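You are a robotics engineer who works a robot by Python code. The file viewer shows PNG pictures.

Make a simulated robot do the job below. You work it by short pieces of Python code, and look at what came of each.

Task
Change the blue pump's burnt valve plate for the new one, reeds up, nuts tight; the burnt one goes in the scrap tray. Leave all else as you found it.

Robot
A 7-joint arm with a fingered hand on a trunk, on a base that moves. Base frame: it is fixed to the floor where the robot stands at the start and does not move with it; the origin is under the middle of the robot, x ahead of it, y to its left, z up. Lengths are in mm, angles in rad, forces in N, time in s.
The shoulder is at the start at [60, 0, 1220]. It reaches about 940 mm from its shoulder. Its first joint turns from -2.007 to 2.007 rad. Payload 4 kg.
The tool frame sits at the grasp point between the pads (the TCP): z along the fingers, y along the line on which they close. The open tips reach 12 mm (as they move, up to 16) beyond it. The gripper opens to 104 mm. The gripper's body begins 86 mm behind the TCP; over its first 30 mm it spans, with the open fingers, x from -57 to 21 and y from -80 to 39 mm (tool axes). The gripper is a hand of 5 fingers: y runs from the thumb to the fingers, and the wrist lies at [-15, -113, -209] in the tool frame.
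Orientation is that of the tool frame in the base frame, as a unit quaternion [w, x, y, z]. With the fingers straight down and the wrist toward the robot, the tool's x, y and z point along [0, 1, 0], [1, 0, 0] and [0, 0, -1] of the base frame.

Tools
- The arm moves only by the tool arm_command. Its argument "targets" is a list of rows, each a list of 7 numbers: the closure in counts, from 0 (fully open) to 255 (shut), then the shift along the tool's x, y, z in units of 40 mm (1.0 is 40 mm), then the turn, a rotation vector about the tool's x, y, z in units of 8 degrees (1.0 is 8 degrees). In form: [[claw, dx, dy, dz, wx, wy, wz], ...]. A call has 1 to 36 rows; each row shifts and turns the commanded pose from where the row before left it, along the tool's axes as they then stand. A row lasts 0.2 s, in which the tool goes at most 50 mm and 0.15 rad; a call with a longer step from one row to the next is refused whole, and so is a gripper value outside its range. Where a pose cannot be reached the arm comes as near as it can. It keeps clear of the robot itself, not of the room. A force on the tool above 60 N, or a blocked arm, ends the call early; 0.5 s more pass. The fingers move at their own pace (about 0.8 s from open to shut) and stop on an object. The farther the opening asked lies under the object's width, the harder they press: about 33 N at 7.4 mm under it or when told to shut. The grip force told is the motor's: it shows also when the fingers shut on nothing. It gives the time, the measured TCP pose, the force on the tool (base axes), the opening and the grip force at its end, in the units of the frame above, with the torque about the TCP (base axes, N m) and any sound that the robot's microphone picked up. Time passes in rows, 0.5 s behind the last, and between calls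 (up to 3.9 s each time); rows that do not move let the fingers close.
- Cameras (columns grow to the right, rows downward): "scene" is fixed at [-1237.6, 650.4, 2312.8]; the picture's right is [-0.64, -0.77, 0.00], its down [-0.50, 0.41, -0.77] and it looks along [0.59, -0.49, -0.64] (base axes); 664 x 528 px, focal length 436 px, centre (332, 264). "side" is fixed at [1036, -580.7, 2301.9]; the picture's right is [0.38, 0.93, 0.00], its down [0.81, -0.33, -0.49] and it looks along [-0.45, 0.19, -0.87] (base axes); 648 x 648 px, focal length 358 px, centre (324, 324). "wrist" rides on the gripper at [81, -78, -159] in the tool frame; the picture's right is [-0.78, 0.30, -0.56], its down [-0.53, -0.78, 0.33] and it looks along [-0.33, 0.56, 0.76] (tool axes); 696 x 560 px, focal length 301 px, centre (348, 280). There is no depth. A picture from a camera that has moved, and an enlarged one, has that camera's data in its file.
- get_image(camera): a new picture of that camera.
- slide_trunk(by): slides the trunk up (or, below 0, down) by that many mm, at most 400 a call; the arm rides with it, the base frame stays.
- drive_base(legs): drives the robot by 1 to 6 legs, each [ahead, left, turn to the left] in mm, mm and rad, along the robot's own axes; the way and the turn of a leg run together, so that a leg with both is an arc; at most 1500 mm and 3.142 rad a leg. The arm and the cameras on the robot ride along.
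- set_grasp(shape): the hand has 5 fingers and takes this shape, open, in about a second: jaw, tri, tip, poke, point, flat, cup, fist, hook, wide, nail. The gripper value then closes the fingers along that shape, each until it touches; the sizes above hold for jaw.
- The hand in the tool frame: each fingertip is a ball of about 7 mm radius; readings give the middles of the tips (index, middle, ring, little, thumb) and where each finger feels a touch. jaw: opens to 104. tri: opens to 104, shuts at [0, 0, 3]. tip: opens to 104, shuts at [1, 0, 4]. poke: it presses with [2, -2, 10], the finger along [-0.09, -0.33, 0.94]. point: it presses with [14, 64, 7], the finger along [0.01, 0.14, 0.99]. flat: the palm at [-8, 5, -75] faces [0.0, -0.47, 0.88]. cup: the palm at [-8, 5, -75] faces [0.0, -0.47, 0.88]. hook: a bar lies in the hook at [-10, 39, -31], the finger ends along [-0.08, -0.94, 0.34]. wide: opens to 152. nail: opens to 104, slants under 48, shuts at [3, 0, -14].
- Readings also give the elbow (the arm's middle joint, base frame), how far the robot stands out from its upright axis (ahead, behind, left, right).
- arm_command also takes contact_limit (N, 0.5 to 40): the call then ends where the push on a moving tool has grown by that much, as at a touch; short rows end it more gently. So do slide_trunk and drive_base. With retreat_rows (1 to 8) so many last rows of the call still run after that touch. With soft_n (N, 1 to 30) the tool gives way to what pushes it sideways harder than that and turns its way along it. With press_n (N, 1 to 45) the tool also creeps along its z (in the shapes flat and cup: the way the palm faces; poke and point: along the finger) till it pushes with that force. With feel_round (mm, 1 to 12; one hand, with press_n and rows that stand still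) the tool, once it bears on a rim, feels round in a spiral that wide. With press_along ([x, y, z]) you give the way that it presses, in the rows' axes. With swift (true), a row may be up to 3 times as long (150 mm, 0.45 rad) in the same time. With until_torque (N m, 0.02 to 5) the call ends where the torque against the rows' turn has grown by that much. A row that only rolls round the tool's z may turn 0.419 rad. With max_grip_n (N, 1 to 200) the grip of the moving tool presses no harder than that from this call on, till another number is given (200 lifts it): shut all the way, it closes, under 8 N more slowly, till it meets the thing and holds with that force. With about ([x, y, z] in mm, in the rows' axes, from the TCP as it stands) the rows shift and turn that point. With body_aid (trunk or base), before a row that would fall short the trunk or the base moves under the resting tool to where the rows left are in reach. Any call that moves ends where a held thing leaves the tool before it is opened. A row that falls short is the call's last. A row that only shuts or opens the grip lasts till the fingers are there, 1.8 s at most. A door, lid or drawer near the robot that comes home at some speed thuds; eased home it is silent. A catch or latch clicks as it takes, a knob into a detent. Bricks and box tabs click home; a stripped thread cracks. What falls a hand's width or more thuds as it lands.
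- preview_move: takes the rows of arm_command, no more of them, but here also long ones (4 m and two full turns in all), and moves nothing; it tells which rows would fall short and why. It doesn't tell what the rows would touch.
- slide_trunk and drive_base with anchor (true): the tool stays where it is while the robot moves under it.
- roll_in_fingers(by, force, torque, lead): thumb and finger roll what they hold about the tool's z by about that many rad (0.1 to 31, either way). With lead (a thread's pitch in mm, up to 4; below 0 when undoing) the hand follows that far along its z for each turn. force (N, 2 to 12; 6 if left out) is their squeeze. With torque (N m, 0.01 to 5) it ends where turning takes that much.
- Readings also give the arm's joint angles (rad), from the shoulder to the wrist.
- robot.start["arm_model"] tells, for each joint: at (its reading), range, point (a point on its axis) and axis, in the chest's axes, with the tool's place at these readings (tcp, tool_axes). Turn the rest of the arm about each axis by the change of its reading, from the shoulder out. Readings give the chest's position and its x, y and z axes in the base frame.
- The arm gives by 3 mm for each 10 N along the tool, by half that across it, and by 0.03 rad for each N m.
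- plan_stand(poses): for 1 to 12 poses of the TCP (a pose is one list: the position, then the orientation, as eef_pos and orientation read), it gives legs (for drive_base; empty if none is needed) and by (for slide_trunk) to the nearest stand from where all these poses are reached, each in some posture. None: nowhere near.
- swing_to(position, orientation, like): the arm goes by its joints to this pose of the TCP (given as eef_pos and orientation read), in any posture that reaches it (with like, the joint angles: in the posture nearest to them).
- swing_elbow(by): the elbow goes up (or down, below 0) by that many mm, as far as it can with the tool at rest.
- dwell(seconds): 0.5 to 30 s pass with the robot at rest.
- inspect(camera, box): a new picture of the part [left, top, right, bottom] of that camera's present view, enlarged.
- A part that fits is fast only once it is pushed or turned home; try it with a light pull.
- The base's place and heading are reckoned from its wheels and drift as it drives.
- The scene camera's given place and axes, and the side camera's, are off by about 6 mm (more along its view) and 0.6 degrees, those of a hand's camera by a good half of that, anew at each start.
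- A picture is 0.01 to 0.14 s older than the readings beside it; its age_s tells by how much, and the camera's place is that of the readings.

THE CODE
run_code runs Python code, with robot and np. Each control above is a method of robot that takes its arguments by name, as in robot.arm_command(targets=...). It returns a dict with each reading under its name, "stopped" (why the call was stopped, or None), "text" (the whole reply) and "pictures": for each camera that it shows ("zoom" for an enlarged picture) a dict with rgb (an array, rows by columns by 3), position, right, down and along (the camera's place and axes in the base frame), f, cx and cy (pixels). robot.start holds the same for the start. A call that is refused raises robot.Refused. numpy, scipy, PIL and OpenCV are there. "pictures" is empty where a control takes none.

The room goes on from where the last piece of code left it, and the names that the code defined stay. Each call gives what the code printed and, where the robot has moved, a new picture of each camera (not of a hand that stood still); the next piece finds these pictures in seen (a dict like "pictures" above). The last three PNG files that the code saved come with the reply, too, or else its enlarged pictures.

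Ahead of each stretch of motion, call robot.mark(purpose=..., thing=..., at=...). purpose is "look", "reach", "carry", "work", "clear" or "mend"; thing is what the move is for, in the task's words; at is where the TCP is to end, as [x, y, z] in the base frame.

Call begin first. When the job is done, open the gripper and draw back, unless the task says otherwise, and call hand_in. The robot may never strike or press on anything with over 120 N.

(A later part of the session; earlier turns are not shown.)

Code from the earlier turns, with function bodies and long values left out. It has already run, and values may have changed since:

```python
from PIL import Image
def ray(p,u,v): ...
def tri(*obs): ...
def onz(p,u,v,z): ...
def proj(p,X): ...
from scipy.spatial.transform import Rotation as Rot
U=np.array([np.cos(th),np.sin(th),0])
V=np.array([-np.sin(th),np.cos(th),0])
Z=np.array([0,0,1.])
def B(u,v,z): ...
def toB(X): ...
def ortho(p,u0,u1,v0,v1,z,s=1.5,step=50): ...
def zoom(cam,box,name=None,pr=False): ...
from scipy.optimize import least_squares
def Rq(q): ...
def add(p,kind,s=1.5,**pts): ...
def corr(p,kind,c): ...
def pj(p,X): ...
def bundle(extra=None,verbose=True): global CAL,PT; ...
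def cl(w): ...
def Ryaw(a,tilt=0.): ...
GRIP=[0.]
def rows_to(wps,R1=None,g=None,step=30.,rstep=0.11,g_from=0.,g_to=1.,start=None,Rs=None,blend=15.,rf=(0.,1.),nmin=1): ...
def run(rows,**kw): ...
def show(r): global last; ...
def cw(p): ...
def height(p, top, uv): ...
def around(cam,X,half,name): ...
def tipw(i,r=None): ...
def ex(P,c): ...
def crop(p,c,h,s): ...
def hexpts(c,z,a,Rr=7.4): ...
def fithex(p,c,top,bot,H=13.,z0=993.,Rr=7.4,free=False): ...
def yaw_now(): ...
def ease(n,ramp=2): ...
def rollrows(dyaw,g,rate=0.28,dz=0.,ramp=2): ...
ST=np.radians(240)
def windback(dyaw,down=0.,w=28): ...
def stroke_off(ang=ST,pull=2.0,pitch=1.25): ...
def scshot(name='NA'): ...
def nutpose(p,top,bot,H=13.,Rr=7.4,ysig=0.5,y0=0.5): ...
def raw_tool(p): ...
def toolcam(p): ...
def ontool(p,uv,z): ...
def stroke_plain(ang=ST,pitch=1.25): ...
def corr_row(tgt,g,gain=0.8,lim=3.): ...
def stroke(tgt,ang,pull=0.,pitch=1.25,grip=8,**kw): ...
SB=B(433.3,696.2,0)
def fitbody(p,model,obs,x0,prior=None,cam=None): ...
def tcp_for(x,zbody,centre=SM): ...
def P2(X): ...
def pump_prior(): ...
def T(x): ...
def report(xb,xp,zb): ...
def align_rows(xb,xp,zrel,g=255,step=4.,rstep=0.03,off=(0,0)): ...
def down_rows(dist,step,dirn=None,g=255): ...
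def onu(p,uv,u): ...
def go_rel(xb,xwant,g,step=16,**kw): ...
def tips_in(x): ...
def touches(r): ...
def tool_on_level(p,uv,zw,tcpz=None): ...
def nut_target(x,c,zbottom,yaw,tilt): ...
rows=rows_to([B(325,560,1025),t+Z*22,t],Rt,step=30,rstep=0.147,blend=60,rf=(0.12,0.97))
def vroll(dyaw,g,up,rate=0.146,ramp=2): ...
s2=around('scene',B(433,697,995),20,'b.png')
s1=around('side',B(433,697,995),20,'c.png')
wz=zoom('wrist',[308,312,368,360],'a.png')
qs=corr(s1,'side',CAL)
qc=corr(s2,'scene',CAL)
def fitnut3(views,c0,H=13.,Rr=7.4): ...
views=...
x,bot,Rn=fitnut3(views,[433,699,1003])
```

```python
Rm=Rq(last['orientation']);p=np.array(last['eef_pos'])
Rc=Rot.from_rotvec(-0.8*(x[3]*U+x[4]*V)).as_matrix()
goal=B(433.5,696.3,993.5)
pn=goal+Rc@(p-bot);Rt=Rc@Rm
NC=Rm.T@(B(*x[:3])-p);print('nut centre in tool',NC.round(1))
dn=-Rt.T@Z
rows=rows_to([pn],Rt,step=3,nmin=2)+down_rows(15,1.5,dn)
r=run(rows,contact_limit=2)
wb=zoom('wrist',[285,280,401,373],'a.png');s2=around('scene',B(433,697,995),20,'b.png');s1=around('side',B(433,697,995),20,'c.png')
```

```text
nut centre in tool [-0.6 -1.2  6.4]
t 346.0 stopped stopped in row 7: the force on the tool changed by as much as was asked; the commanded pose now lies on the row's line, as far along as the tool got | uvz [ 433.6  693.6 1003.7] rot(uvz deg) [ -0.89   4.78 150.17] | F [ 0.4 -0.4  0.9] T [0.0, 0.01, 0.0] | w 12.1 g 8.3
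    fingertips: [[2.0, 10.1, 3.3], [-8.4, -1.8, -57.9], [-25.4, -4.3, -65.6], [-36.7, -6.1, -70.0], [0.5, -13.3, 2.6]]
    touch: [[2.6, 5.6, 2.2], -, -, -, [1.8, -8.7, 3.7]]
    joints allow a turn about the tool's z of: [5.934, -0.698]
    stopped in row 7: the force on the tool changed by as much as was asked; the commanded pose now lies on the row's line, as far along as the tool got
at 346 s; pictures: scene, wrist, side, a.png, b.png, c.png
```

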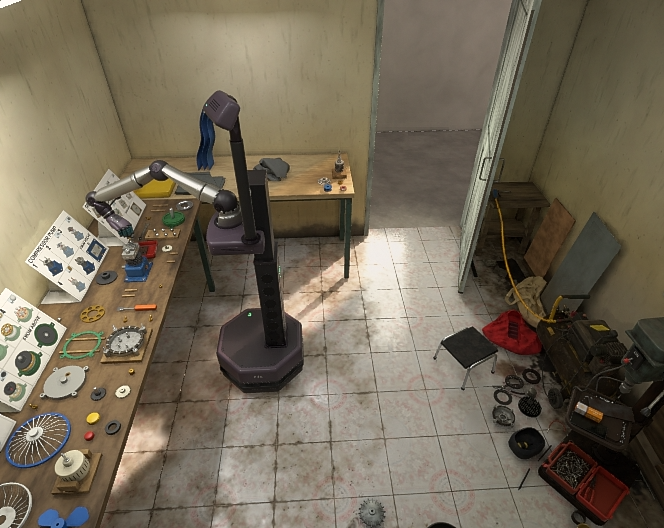

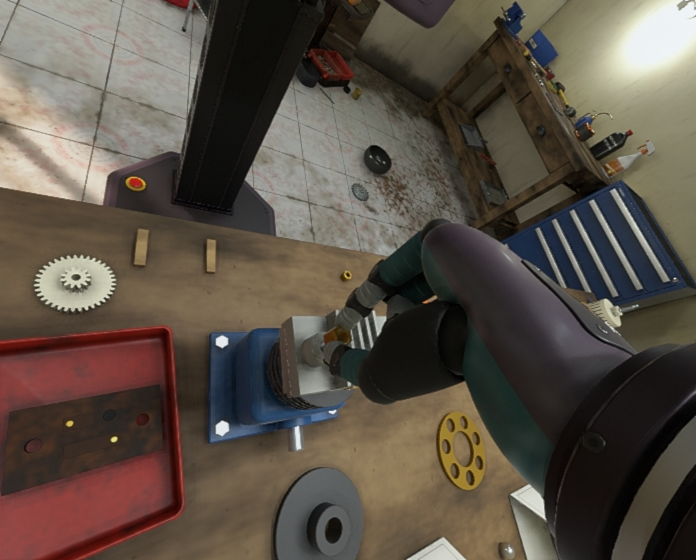

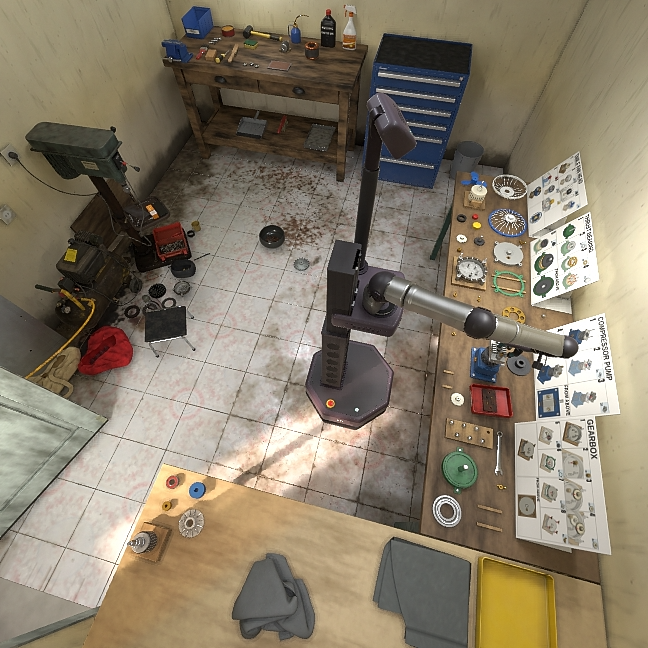

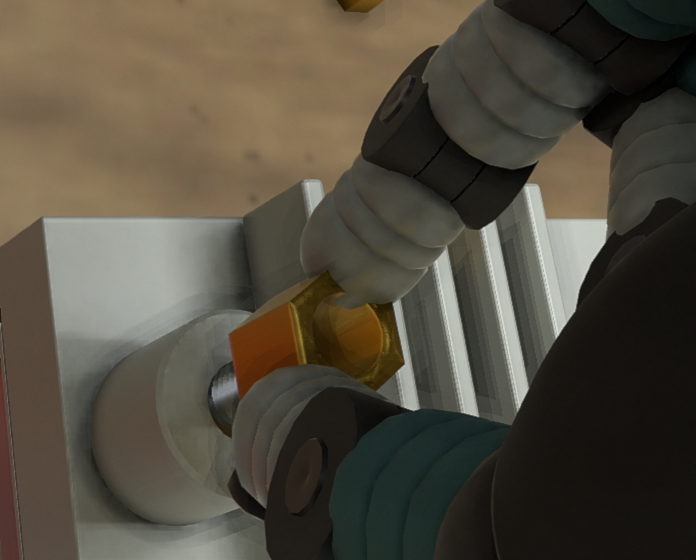

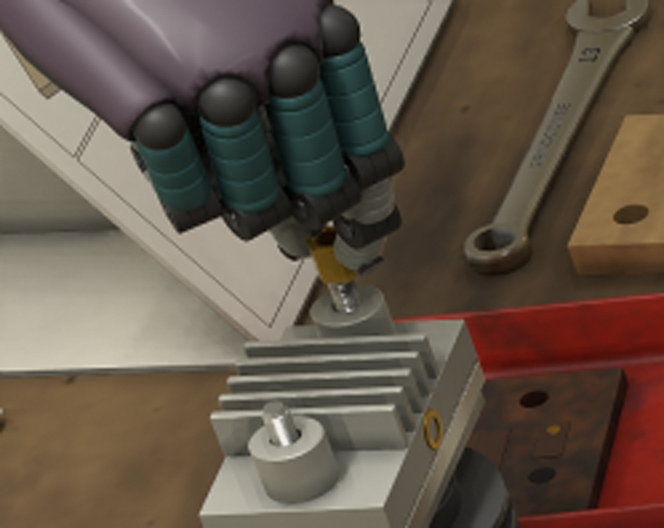

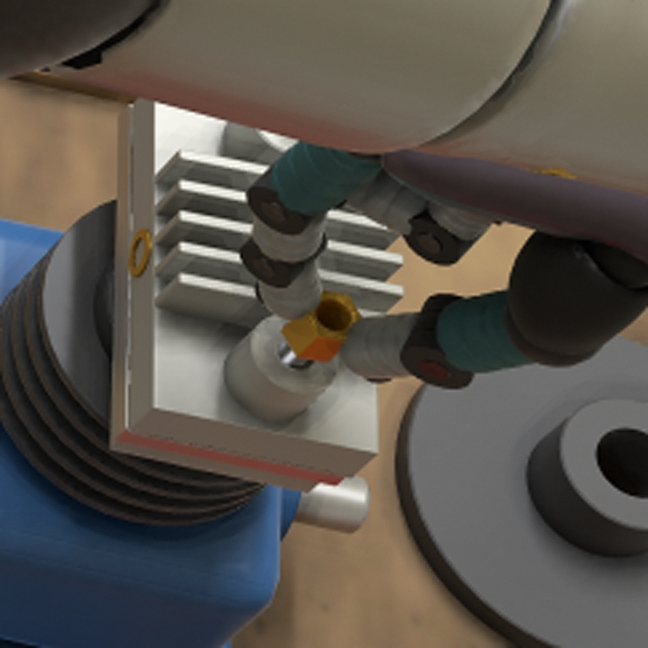

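```python
wz=zoom('wrist',[308,312,368,360],'a.png')
qs=corr(s1,'side',CAL);qc=corr(s2,'scene',CAL)
Image.fromarray(crop(s1,(310,335),70,5)).save('b.png');Image.fromarray(crop(s2,(335,270),70,5)).save('c.png')
for z in (978.3,990.4,1003.4): print(z,pj(qs,B(433.3,696.4,z)).round(1),pj(qc,B(433.3,696.4,z)).round(1),pj(cw(wz),B(433.3,696.4,z)).round())
```

```text
978.3 [292.4 351.3] [350.8 305.1] [207. 400.]
990.4 [313.4 331.5] [339.4 274.5] [313. 352.]
1003.4 [336.3 310. ] [327.1 241.4] [438. 295.]
at 346 s; pictures: a.png, b.png, c.png
```

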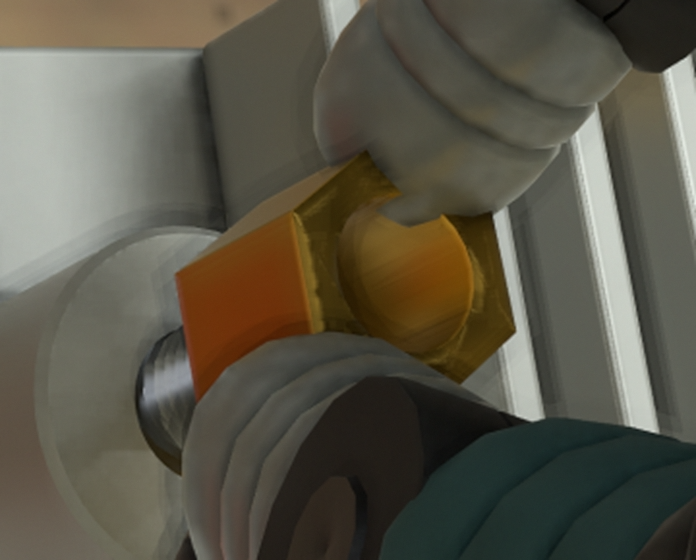

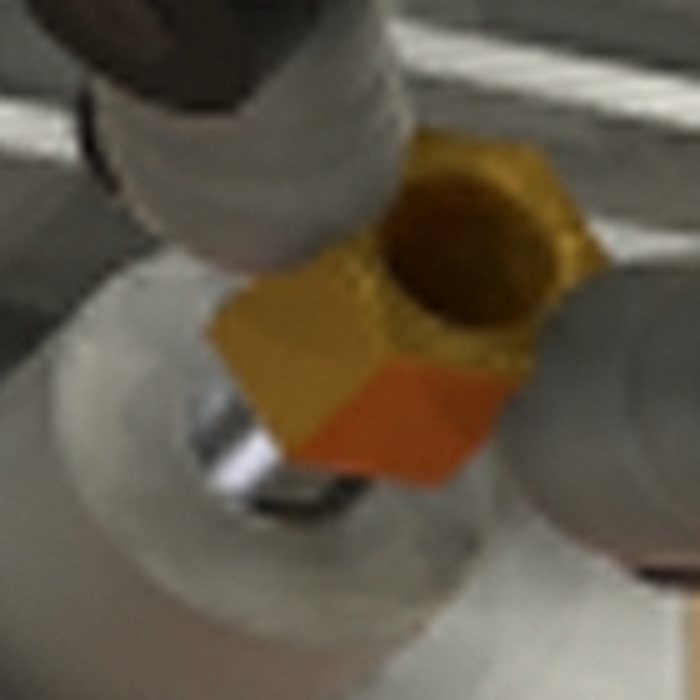

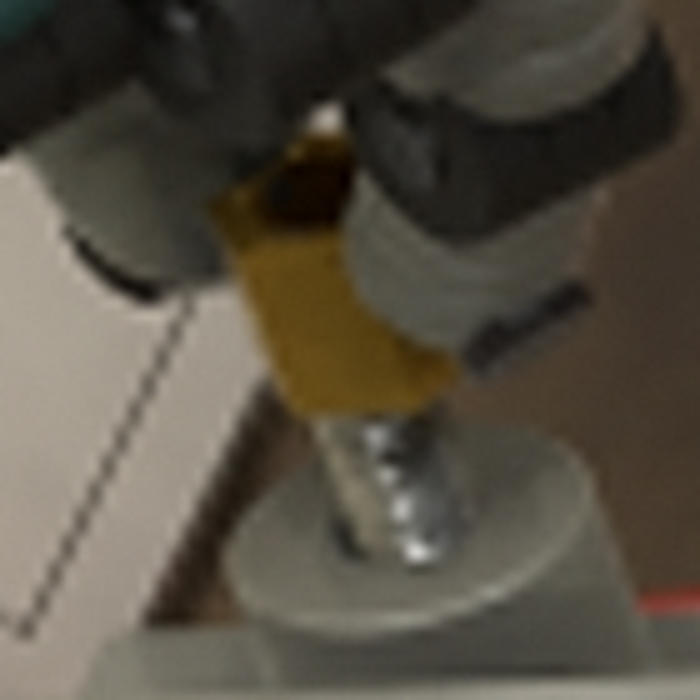

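```python
def S5(L,o): return [(a/5+o[0],b/5+o[1]) for a,b in L]
views=[(qs,1.2,S5([(412,130),(535,143),(608,258),(392,355)],(240,265)),S5([(205,332),(288,458),(436,487)],(240,265)),S5([(472,252)],(240,265))[0],0),
       (qc,1.2,S5([(205,207),(240,255)],(265,200)),S5([(298,412),(412,412)],(265,200)),S5([(325,190)],(265,200))[0],0),
       (cw(wz),4,[(364,151),(516,328),(294,212)],[(175,273),(197,400)],(405,275),1)]
x,bot,Rn=fitnut3(views,[433,696,997])
print('boss rim / stud foot in wrist: predicted stud foot',pj(cw(wz),B(433.3,696.4,978.3)).round(),'HBf',pj(cw(wb),PT['HBf']).round())
```

```text
centre [434.7 695.9 997. ] bottom [434.6 695.9 990.5] tilt about u,v [0. 1.] ang 32.8 wrist shift [ 0.  -0.9 -0.8] cost 35.3
boss rim / stud foot in wrist: predicted stud foot [207. 400.] HBf [ 48. 215.]
at 346 s; pictures: none, as the robot has not moved
```

```python
Rm=Rq(last['orientation']);dn=-Rm.T@Z
d=Rm.T@B(-1.1,0.45,0.6)
rows=[[255]+list(map(float,d/40))+[0,0,0],[255,0,0,0,0,0,0]]+down_rows(11,1.1,dn)
r=run(rows,contact_limit=2)
wb=zoom('wrist',[285,280,401,373],'a.png');s2=around('scene',B(433,697,995),20,None);s1=around('side',B(433,697,995),20,None)
Image.fromarray(crop(s1,(310,335),70,5)).save('b.png');Image.fromarray(crop(s2,(335,270),70,5)).save('c.png')
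```

```text
t 348.8 stopped stopped in row 11: the force on the tool changed by as much as was asked; the commanded pose now lies on the row's line, as far along as the tool got | uvz [432.2 696.4 995.2] rot(uvz deg) [ -0.89   4.78 150.17] | F [-0.1  0.2 -0.7] T [0.0, 0.0, 0.02] | w 11.7 g 8.1
    fingertips: [[2.0, 10.1, 3.3], [-8.4, -1.8, -57.9], [-25.4, -4.3, -65.6], [-36.7, -6.1, -70.0], [0.0, -13.3, 3.3]]
    touch: [[1.3, 6.0, 3.4], -, -, -, [1.4, -6.8, 3.1]]
    joints allow a turn about the tool's z of: [5.934, -0.698]
    stopped in row 11: the force on the tool changed by as much as was asked; the commanded pose now lies on the row's line, as far along as the tool got
at 349 s; pictures: scene, wrist, side, a.png, b.png, c.png
```

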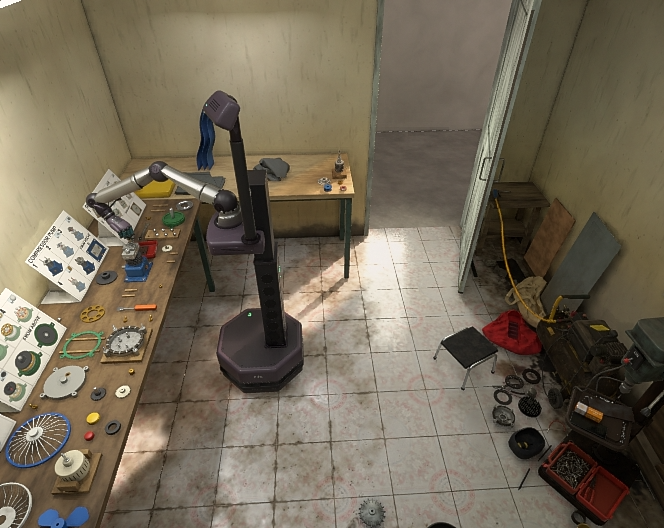

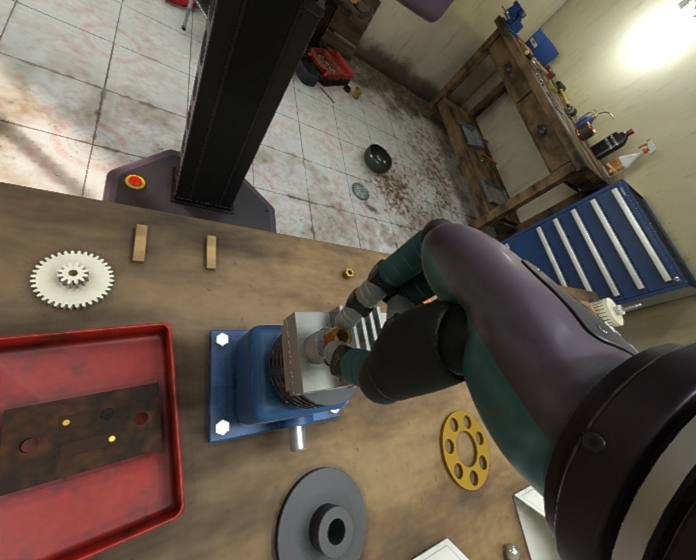

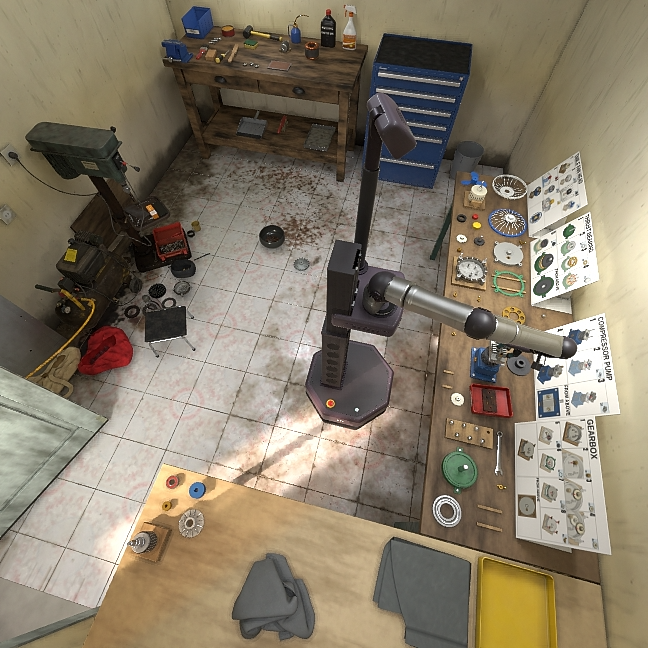

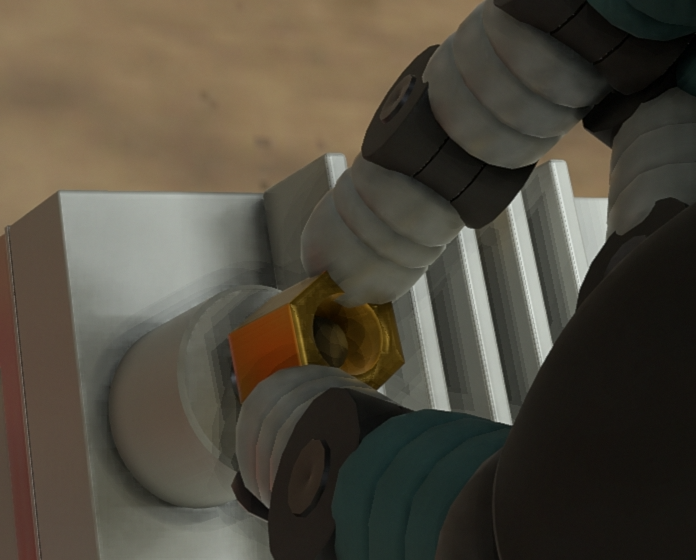

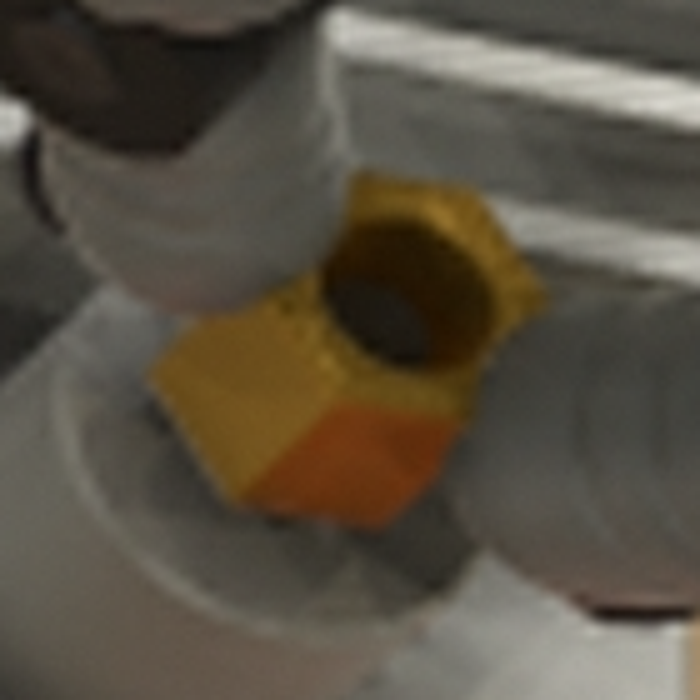

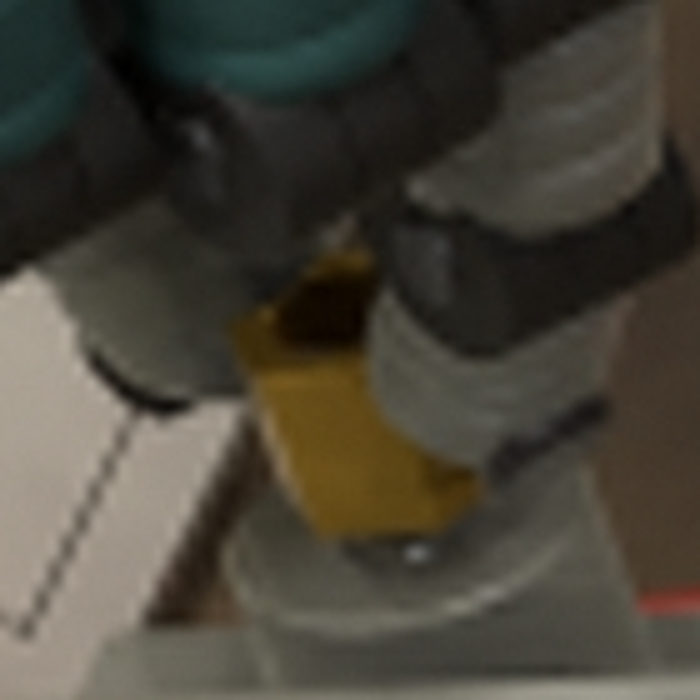

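```python
robot.mark(purpose='work',thing='nut on the right stud',at=list(map(float,B(433.3,696.4,990))))
up=Rq(last['orientation']).T@Z
rows=vroll(-ST,255,up)
r=run(rows,about=[0.2,-1.1,6.4],press_n=2,press_along=list(map(float,-up)),until_torque=0.12);print(last['joint angles'])
wb=zoom('wrist',[285,280,401,373],'a.png');s2=around('scene',B(433,697,995),20,None);s1=around('side',B(433,697,995),20,None)
Image.fromarray(crop(s1,(310,335),70,5)).save('b.png');Image.fromarray(crop(s2,(335,270),70,5)).save('c.png')
```

```text
t 355.5 stopped None | uvz [434.5 695.4 993.7] rot(uvz deg) [  3.94  -1.   -89.91] | F [ 0.7 -1.3  2.6] T [0.0, 0.01, 0.02] | w 11.4 g 8.2
    fingertips: [[2.0, 10.1, 3.3], [-8.4, -1.8, -57.9], [-25.4, -4.3, -65.6], [-36.7, -6.1, -70.0], [0.3, -12.7, 3.1]]
    touch: [[0.9, 5.9, 2.8], -, -, -, [0.7, -6.6, 2.9]]
    joints allow a turn about the tool's z of: [4.538, -5.061]
[0.042, 0.862, 0.286, 1.553, 2.098, -1.155, -0.756]
at 355 s; pictures: scene, wrist, side, a.png, b.png, c.png
```

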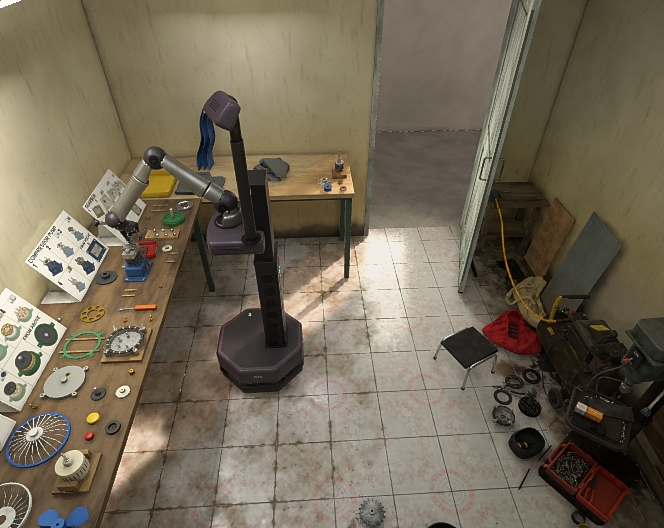

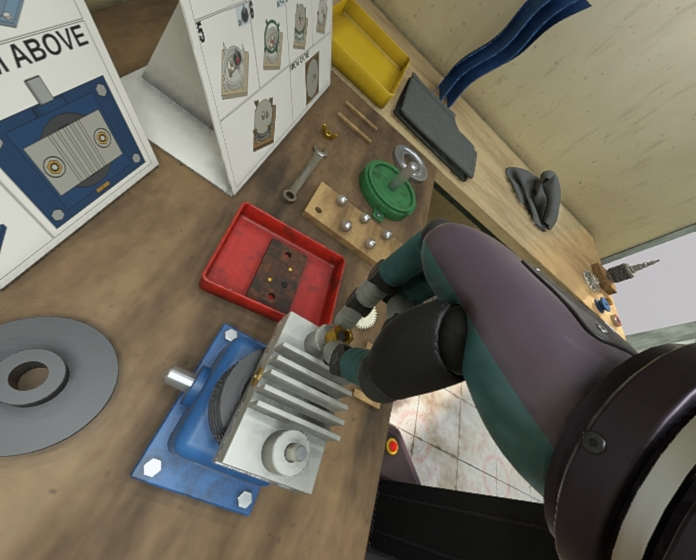

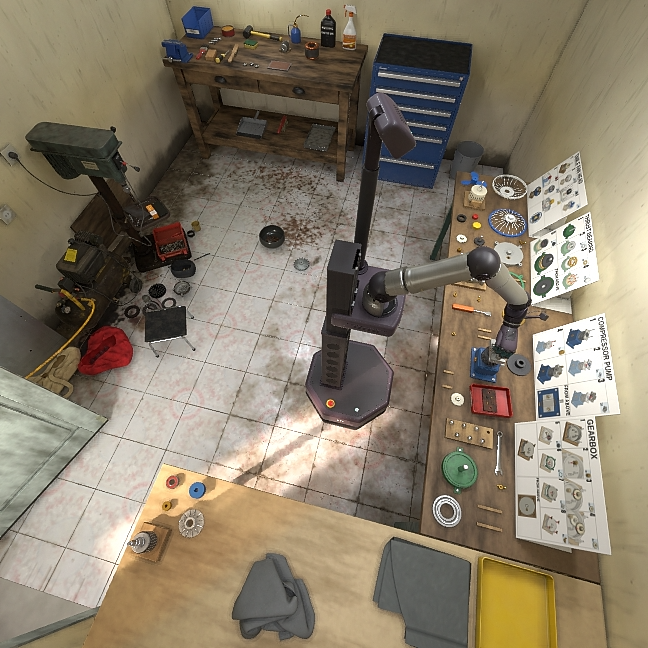

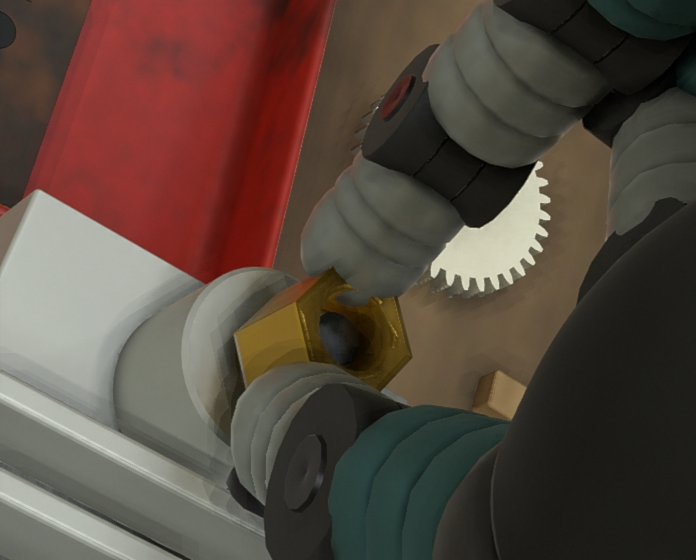

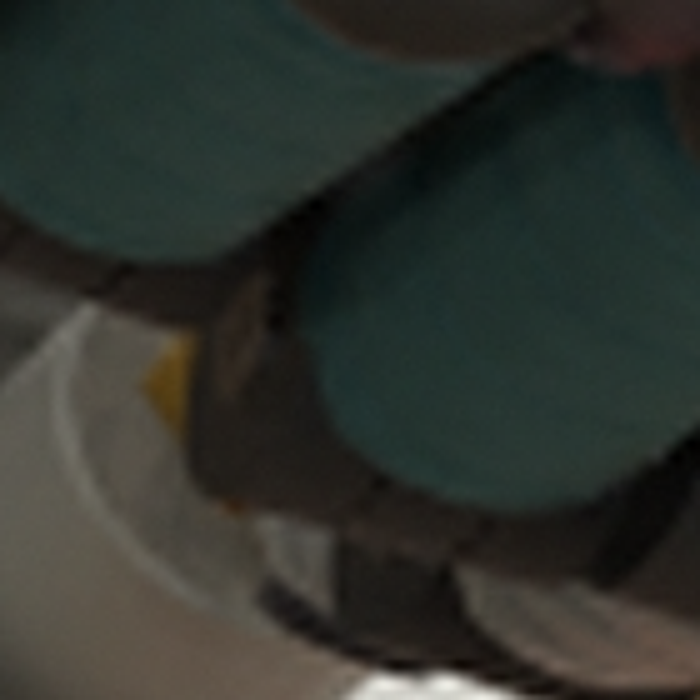

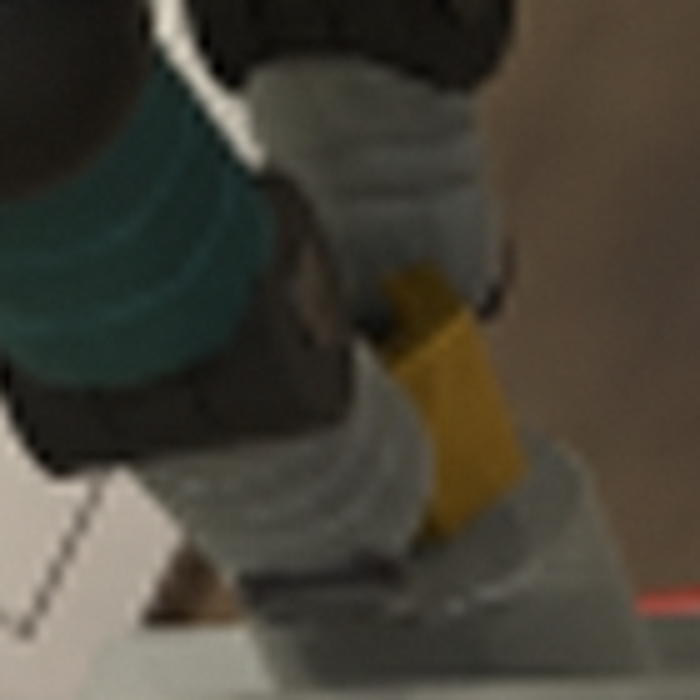

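```python
def rewind_level(c,z,yaw_to,w=28):
    g=cl(w);yaw=yaw_now()
    rows=[[g,0,0,0,0,0,0],[g,0,0,0,0,0,0]];GRIP[0]=g
    rows+=rows_to([c+Z*z],Ryaw(yaw),step=4,rstep=0.08)
    rows+=rollrows(yaw_to-yaw,g,rate=0.28)
    return run(rows)
def stroke_on(tgt,ang,grip=9,torque=0.1,rate=0.146):
    r=run([corr_row(tgt,cl(20)),[255,0,0,0,0,0,0]]+rollrows(-ang,255,rate=rate,dz=-1.4*ang/2/np.pi),max_grip_n=grip,until_torque=torque)
    return r
SC=[]
r=rewind_level(SB,992.0,np.radians(150));scshot('NB')
wa=zoom('wrist',[285,280,401,373],'a.png')
r=stroke_on(SB+Z*992.0,ST)
if not r['stopped'] and r['width']>5:
    r=windback(ST,0);scshot('NB');wb=zoom('wrist',[285,280,401,373],'b.png')
Image.fromarray(np.hstack([crop(p,(335,275),50,4) for p in SC])).save('c.png')
```

```text
t 360.8 stopped None | uvz [432.  696.4 990.5] rot(uvz deg) [-4.4000e-01 -1.4000e-01  1.4982e+02] | F [ 0.   0.3 -0.8] T [-0.02, -0.03, -0.03] | w 31.4 g 0.0
    fingertips: [[-0.1, 22.4, 4.3], [-9.1, -3.7, -47.1], [-24.6, -6.9, -54.9], [-35.9, -8.1, -62.0], [0.0, -21.8, 3.1]]
    joints allow a turn about the tool's z of: [6.283, -0.698]
t 368.8 stopped None | uvz [434.  696.2 991.8] rot(uvz deg) [ 4.00e-02 -1.20e-01 -9.01e+01] | F [ 2.1 -0.1  0.9] T [-0.03, -0.02, 0.03] | w 8.8 g 8.7
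    fingertips: [[1.1, 11.0, 4.6], [-7.9, -2.7, -59.1], [-24.4, -4.0, -64.7], [-36.8, -5.4, -69.8], [0.4, -12.1, 3.1]]
    touch: [[-0.5, 6.8, 4.1], -, -, -, [0.9, -7.3, 3.7]]
    joints allow a turn about the tool's z of: [4.538, -4.887]
t 374.2 stopped None | uvz [433.6 696.8 992.8] rot(uvz deg) [-3.4000e-01  5.0000e-02  1.4973e+02] | F [-0.5  0.5 -0.2] T [0.0, 0.02, 0.02] | w 29.7 g 0.0
    fingertips: [[0.5, 20.4, 3.8], [-8.7, -3.4, -47.8], [-24.9, -7.0, -54.4], [-37.4, -7.6, -62.0], [0.0, -22.0, 2.7]]
    joints allow a turn about the tool's z of: [6.283, -0.698]
at 374 s; pictures: scene, wrist, side, a.png, b.png, c.png
```

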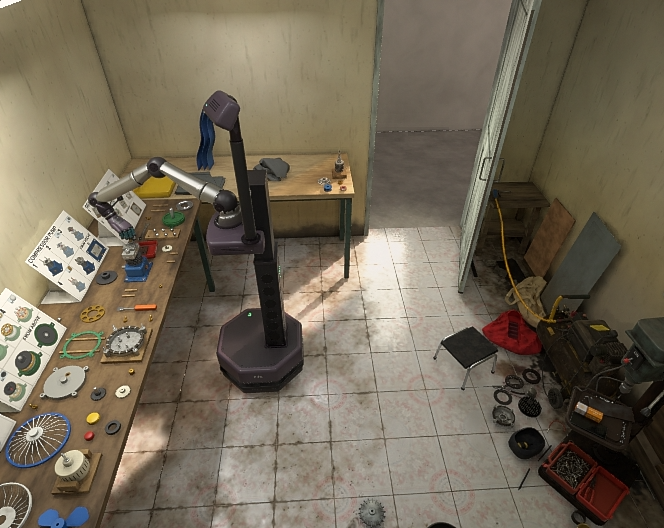

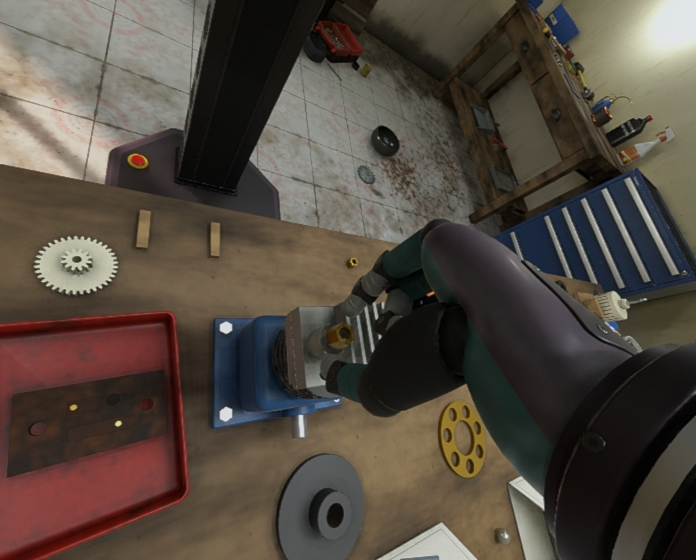

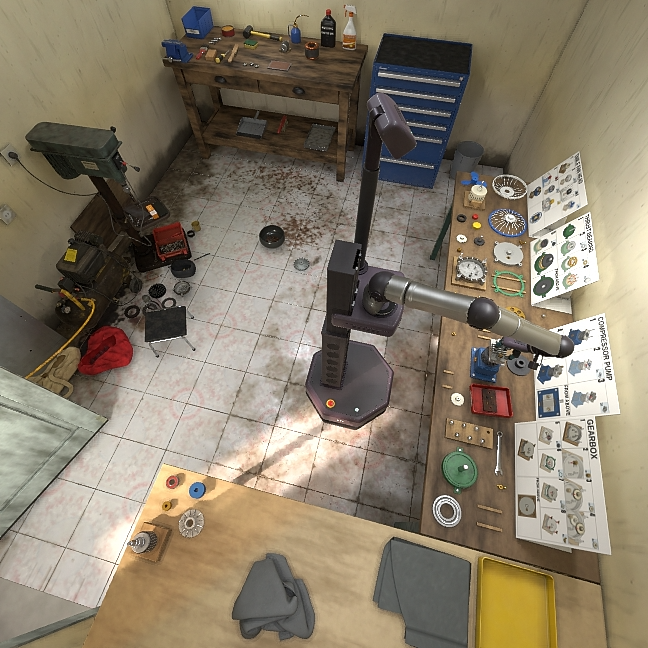

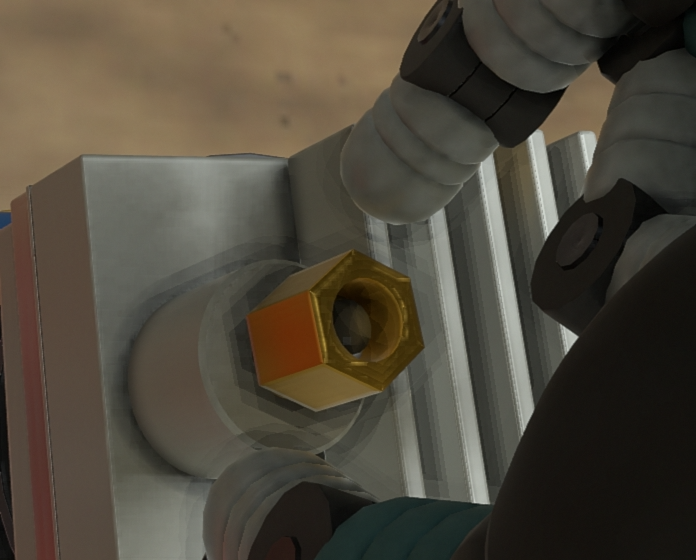

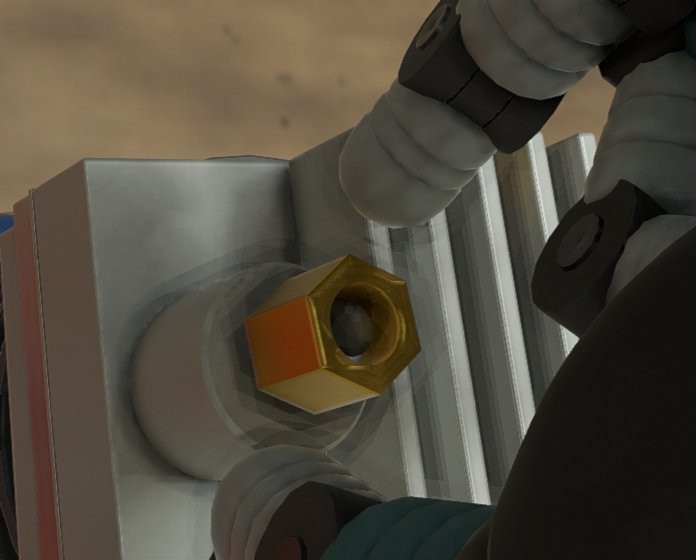

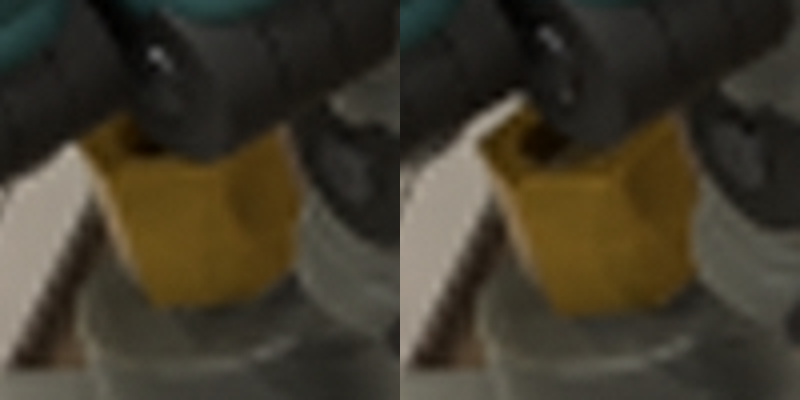

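```python
for z in (991.2,990.4):
    r=stroke_on(SB+Z*z,ST,grip=12)
    if r['stopped'] or r['width']<4: break
    if z>991:
        r=windback(ST,0);scshot('NB')
print(np.degrees(yaw_now()))
wb=zoom('wrist',[285,280,401,373],'a.png');scshot('NB')
Image.fromarray(np.hstack([crop(p,(335,275),50,3) for p in SC])).save('c.png')
```

```text
t 382.1 stopped None | uvz [434.4 694.4 991.4] rot(uvz deg) [  0.2   -0.2  -90.25] | F [1.9 0.4 0. ] T [0.0, -0.05, 0.0] | w 7.3 g 12.0
    fingertips: [[1.5, 10.2, 3.4], [-8.5, -1.4, -58.1], [-24.9, -3.3, -66.5], [-36.5, -4.8, -70.7], [0.8, -12.1, 2.4]]
    touch: [[1.3, 5.9, 4.5], -, -, -, [1.1, -6.3, 3.1]]
    joints allow a turn about the tool's z of: [4.538, -4.887]
t 387.1 stopped None | uvz [433.9 696.4 991.6] rot(uvz deg) [ -0.25  -0.24 149.82] | F [ 0.6 -0.   1.3] T [0.0, 0.0, 0.03] | w 28.9 g 0.1
    fingertips: [[0.1, 21.5, 4.8], [-9.1, -4.5, -47.1], [-24.7, -7.1, -56.4], [-35.8, -7.3, -62.8], [-0.1, -21.7, 2.9]]
    joints allow a turn about the tool's z of: [2.967, -0.698]
t 395.0 stopped None | uvz [434.8 696.  988.6] rot(uvz deg) [  0.24  -0.32 -90.1 ] | F [ 2.6  0.8 -0.9] T [-0.01, -0.02, 0.03] | w 9.2 g 11.9
    fingertips: [[1.2, 10.3, 4.4], [-8.6, -1.8, -58.9], [-25.9, -4.4, -65.5], [-36.5, -5.0, -70.6], [0.6, -11.8, 1.7]]
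    touch: [[0.2, 5.6, 3.9], -, -, -, [0.2, -6.9, 1.8]]
    joints allow a turn about the tool's z of: [4.538, -4.887]
-90.09852181809018
at 395 s; pictures: scene, wrist, side, a.png, c.png
```

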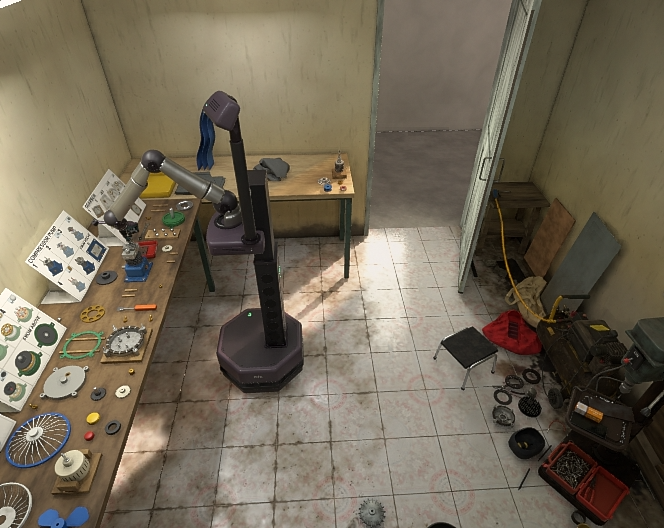

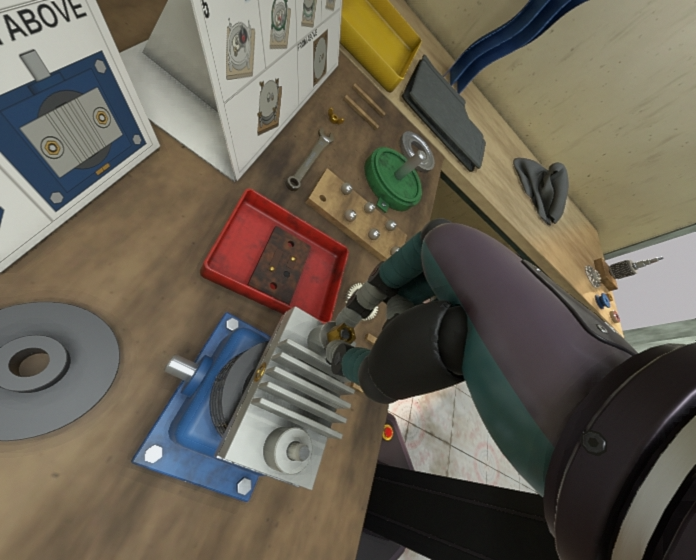

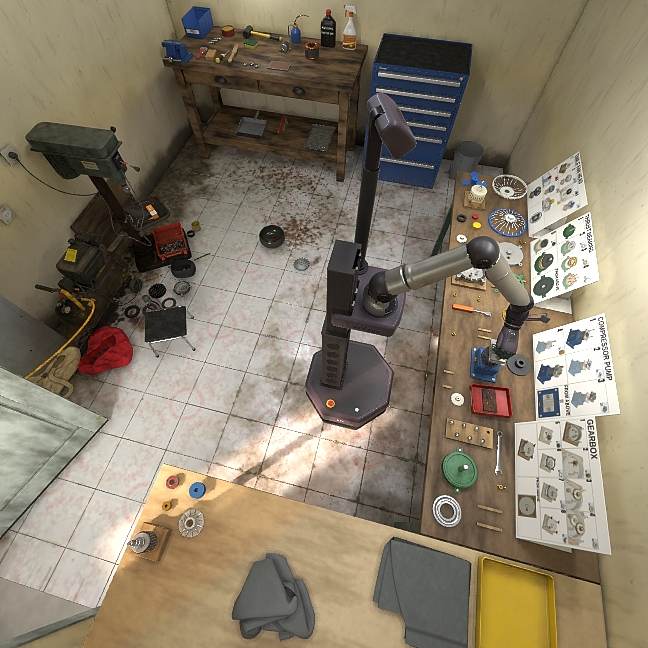

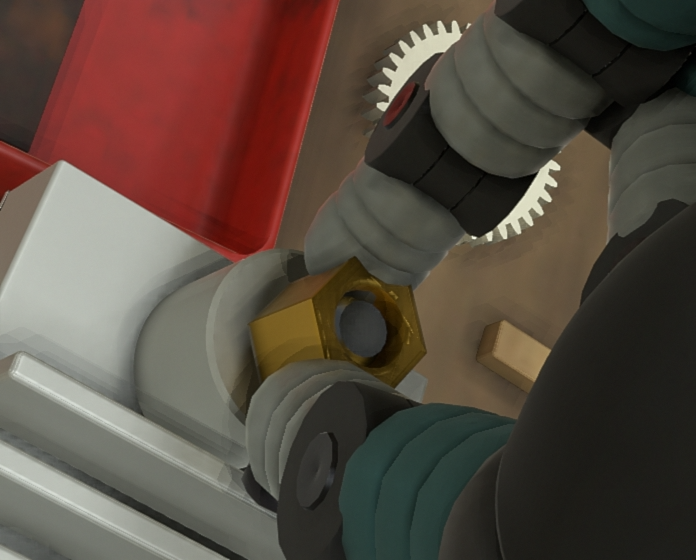

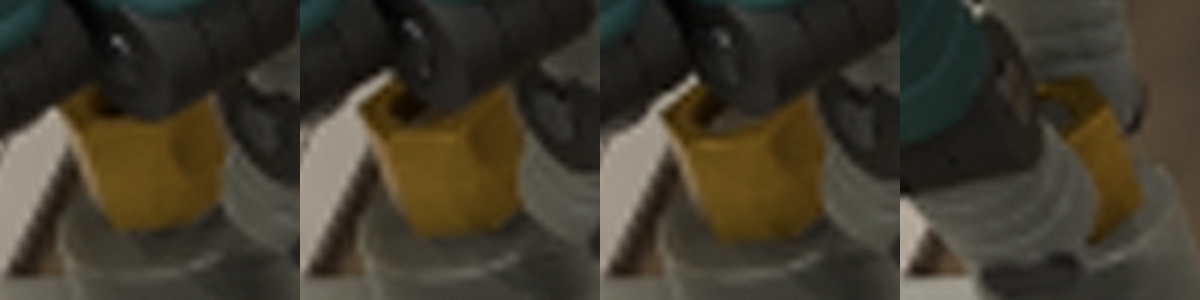

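```python
rows=[[255,0,0,0,0,0,4/8]]*34
r=run(rows,max_grip_n=18,until_torque=0.13)
print(np.degrees(yaw_now()))
wb=zoom('wrist',[285,280,401,373],'a.png')
```

```text
t 402.5 stopped None | uvz [434.4 696.  988.6] rot(uvz deg) [-3.200e-01  5.000e-02  1.336e+02] | F [-0.7  0.3 -1.7] T [-0.02, 0.03, 0.04] | w 8.2 g 18.8
    fingertips: [[1.2, 10.3, 4.4], [-8.6, -1.8, -58.9], [-25.9, -4.4, -65.5], [-36.5, -5.0, -70.6], [0.6, -11.8, 1.7]]
    touch: [[0.7, 5.6, 4.6], -, -, -, [0.8, -6.7, 1.6]]
    joints allow a turn about the tool's z of: [2.094, -4.189]
133.60374937988706
at 403 s; pictures: scene, wrist, side, a.png
```

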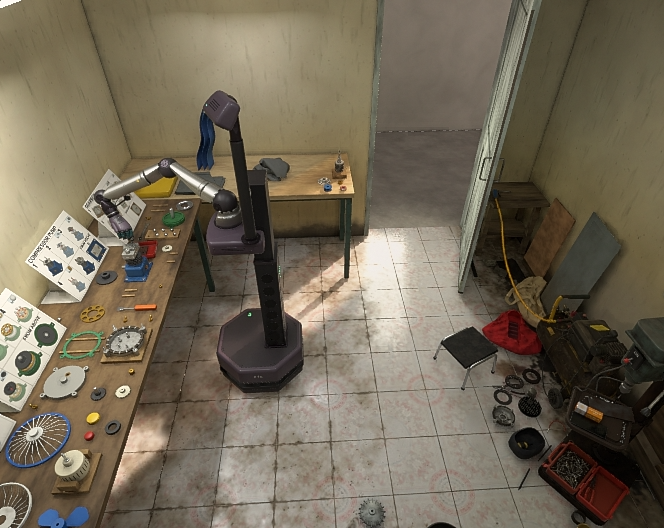

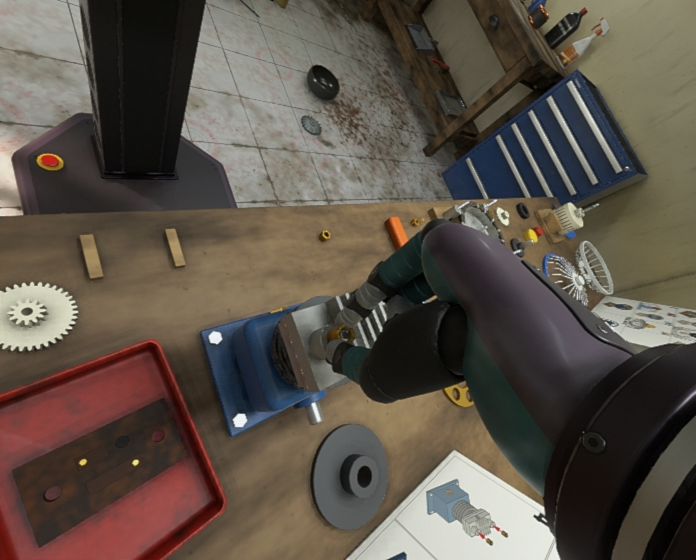

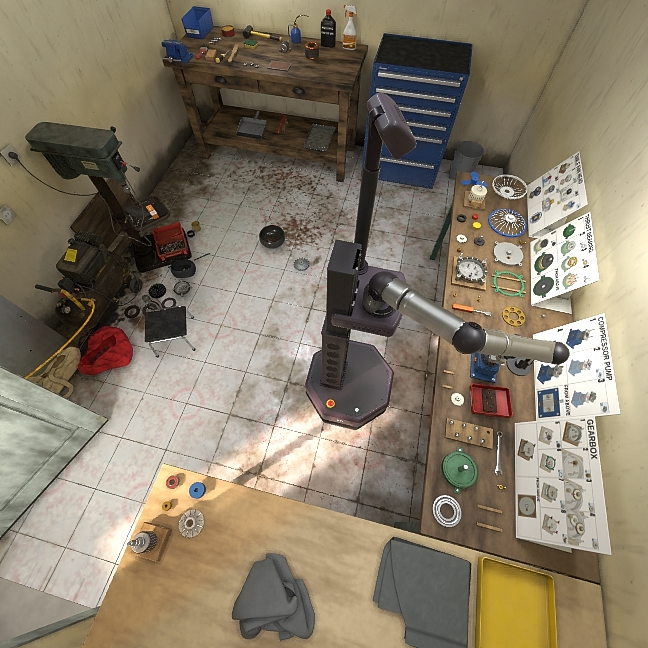

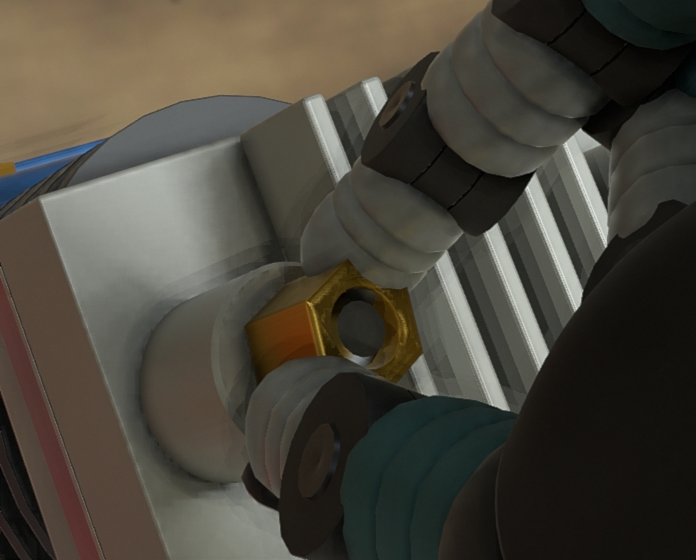

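```python
rows=[[255,0,0,0,0,0,3.5/8]]*30
r=run(rows,until_torque=0.1)
print(np.degrees(yaw_now()),last['joint angles'])
wb=zoom('wrist',[285,280,401,373],'a.png')
```

```text
t 408.1 stopped stopped in row 19: the torque grew by the amount asked; the commanded pose is now the measured one | uvz [434.7 696.5 988.5] rot(uvz deg) [-0.08  0.23 71.07] | F [-1.4  2.2 -0.2] T [0.04, 0.02, 0.15] | w 8.2 g 17.7
    fingertips: [[1.5, 10.0, 4.1], [-8.6, -1.8, -58.9], [-25.9, -4.4, -65.5], [-36.5, -5.0, -70.6], [0.6, -11.8, 1.7]]
    touch: [[1.5, 6.4, 4.2], -, -, -, [1.7, -7.7, 2.4]]
    joints allow a turn about the tool's z of: [1.047, -5.411]
    stopped in row 19: the torque grew by the amount asked; the commanded pose is now the measured one
71.06606217572023 [0.997, 1.34, 1.243, 1.47, 2.454, -0.918, 2.002]
at 408 s; pictures: scene, wrist, side, a.png
```

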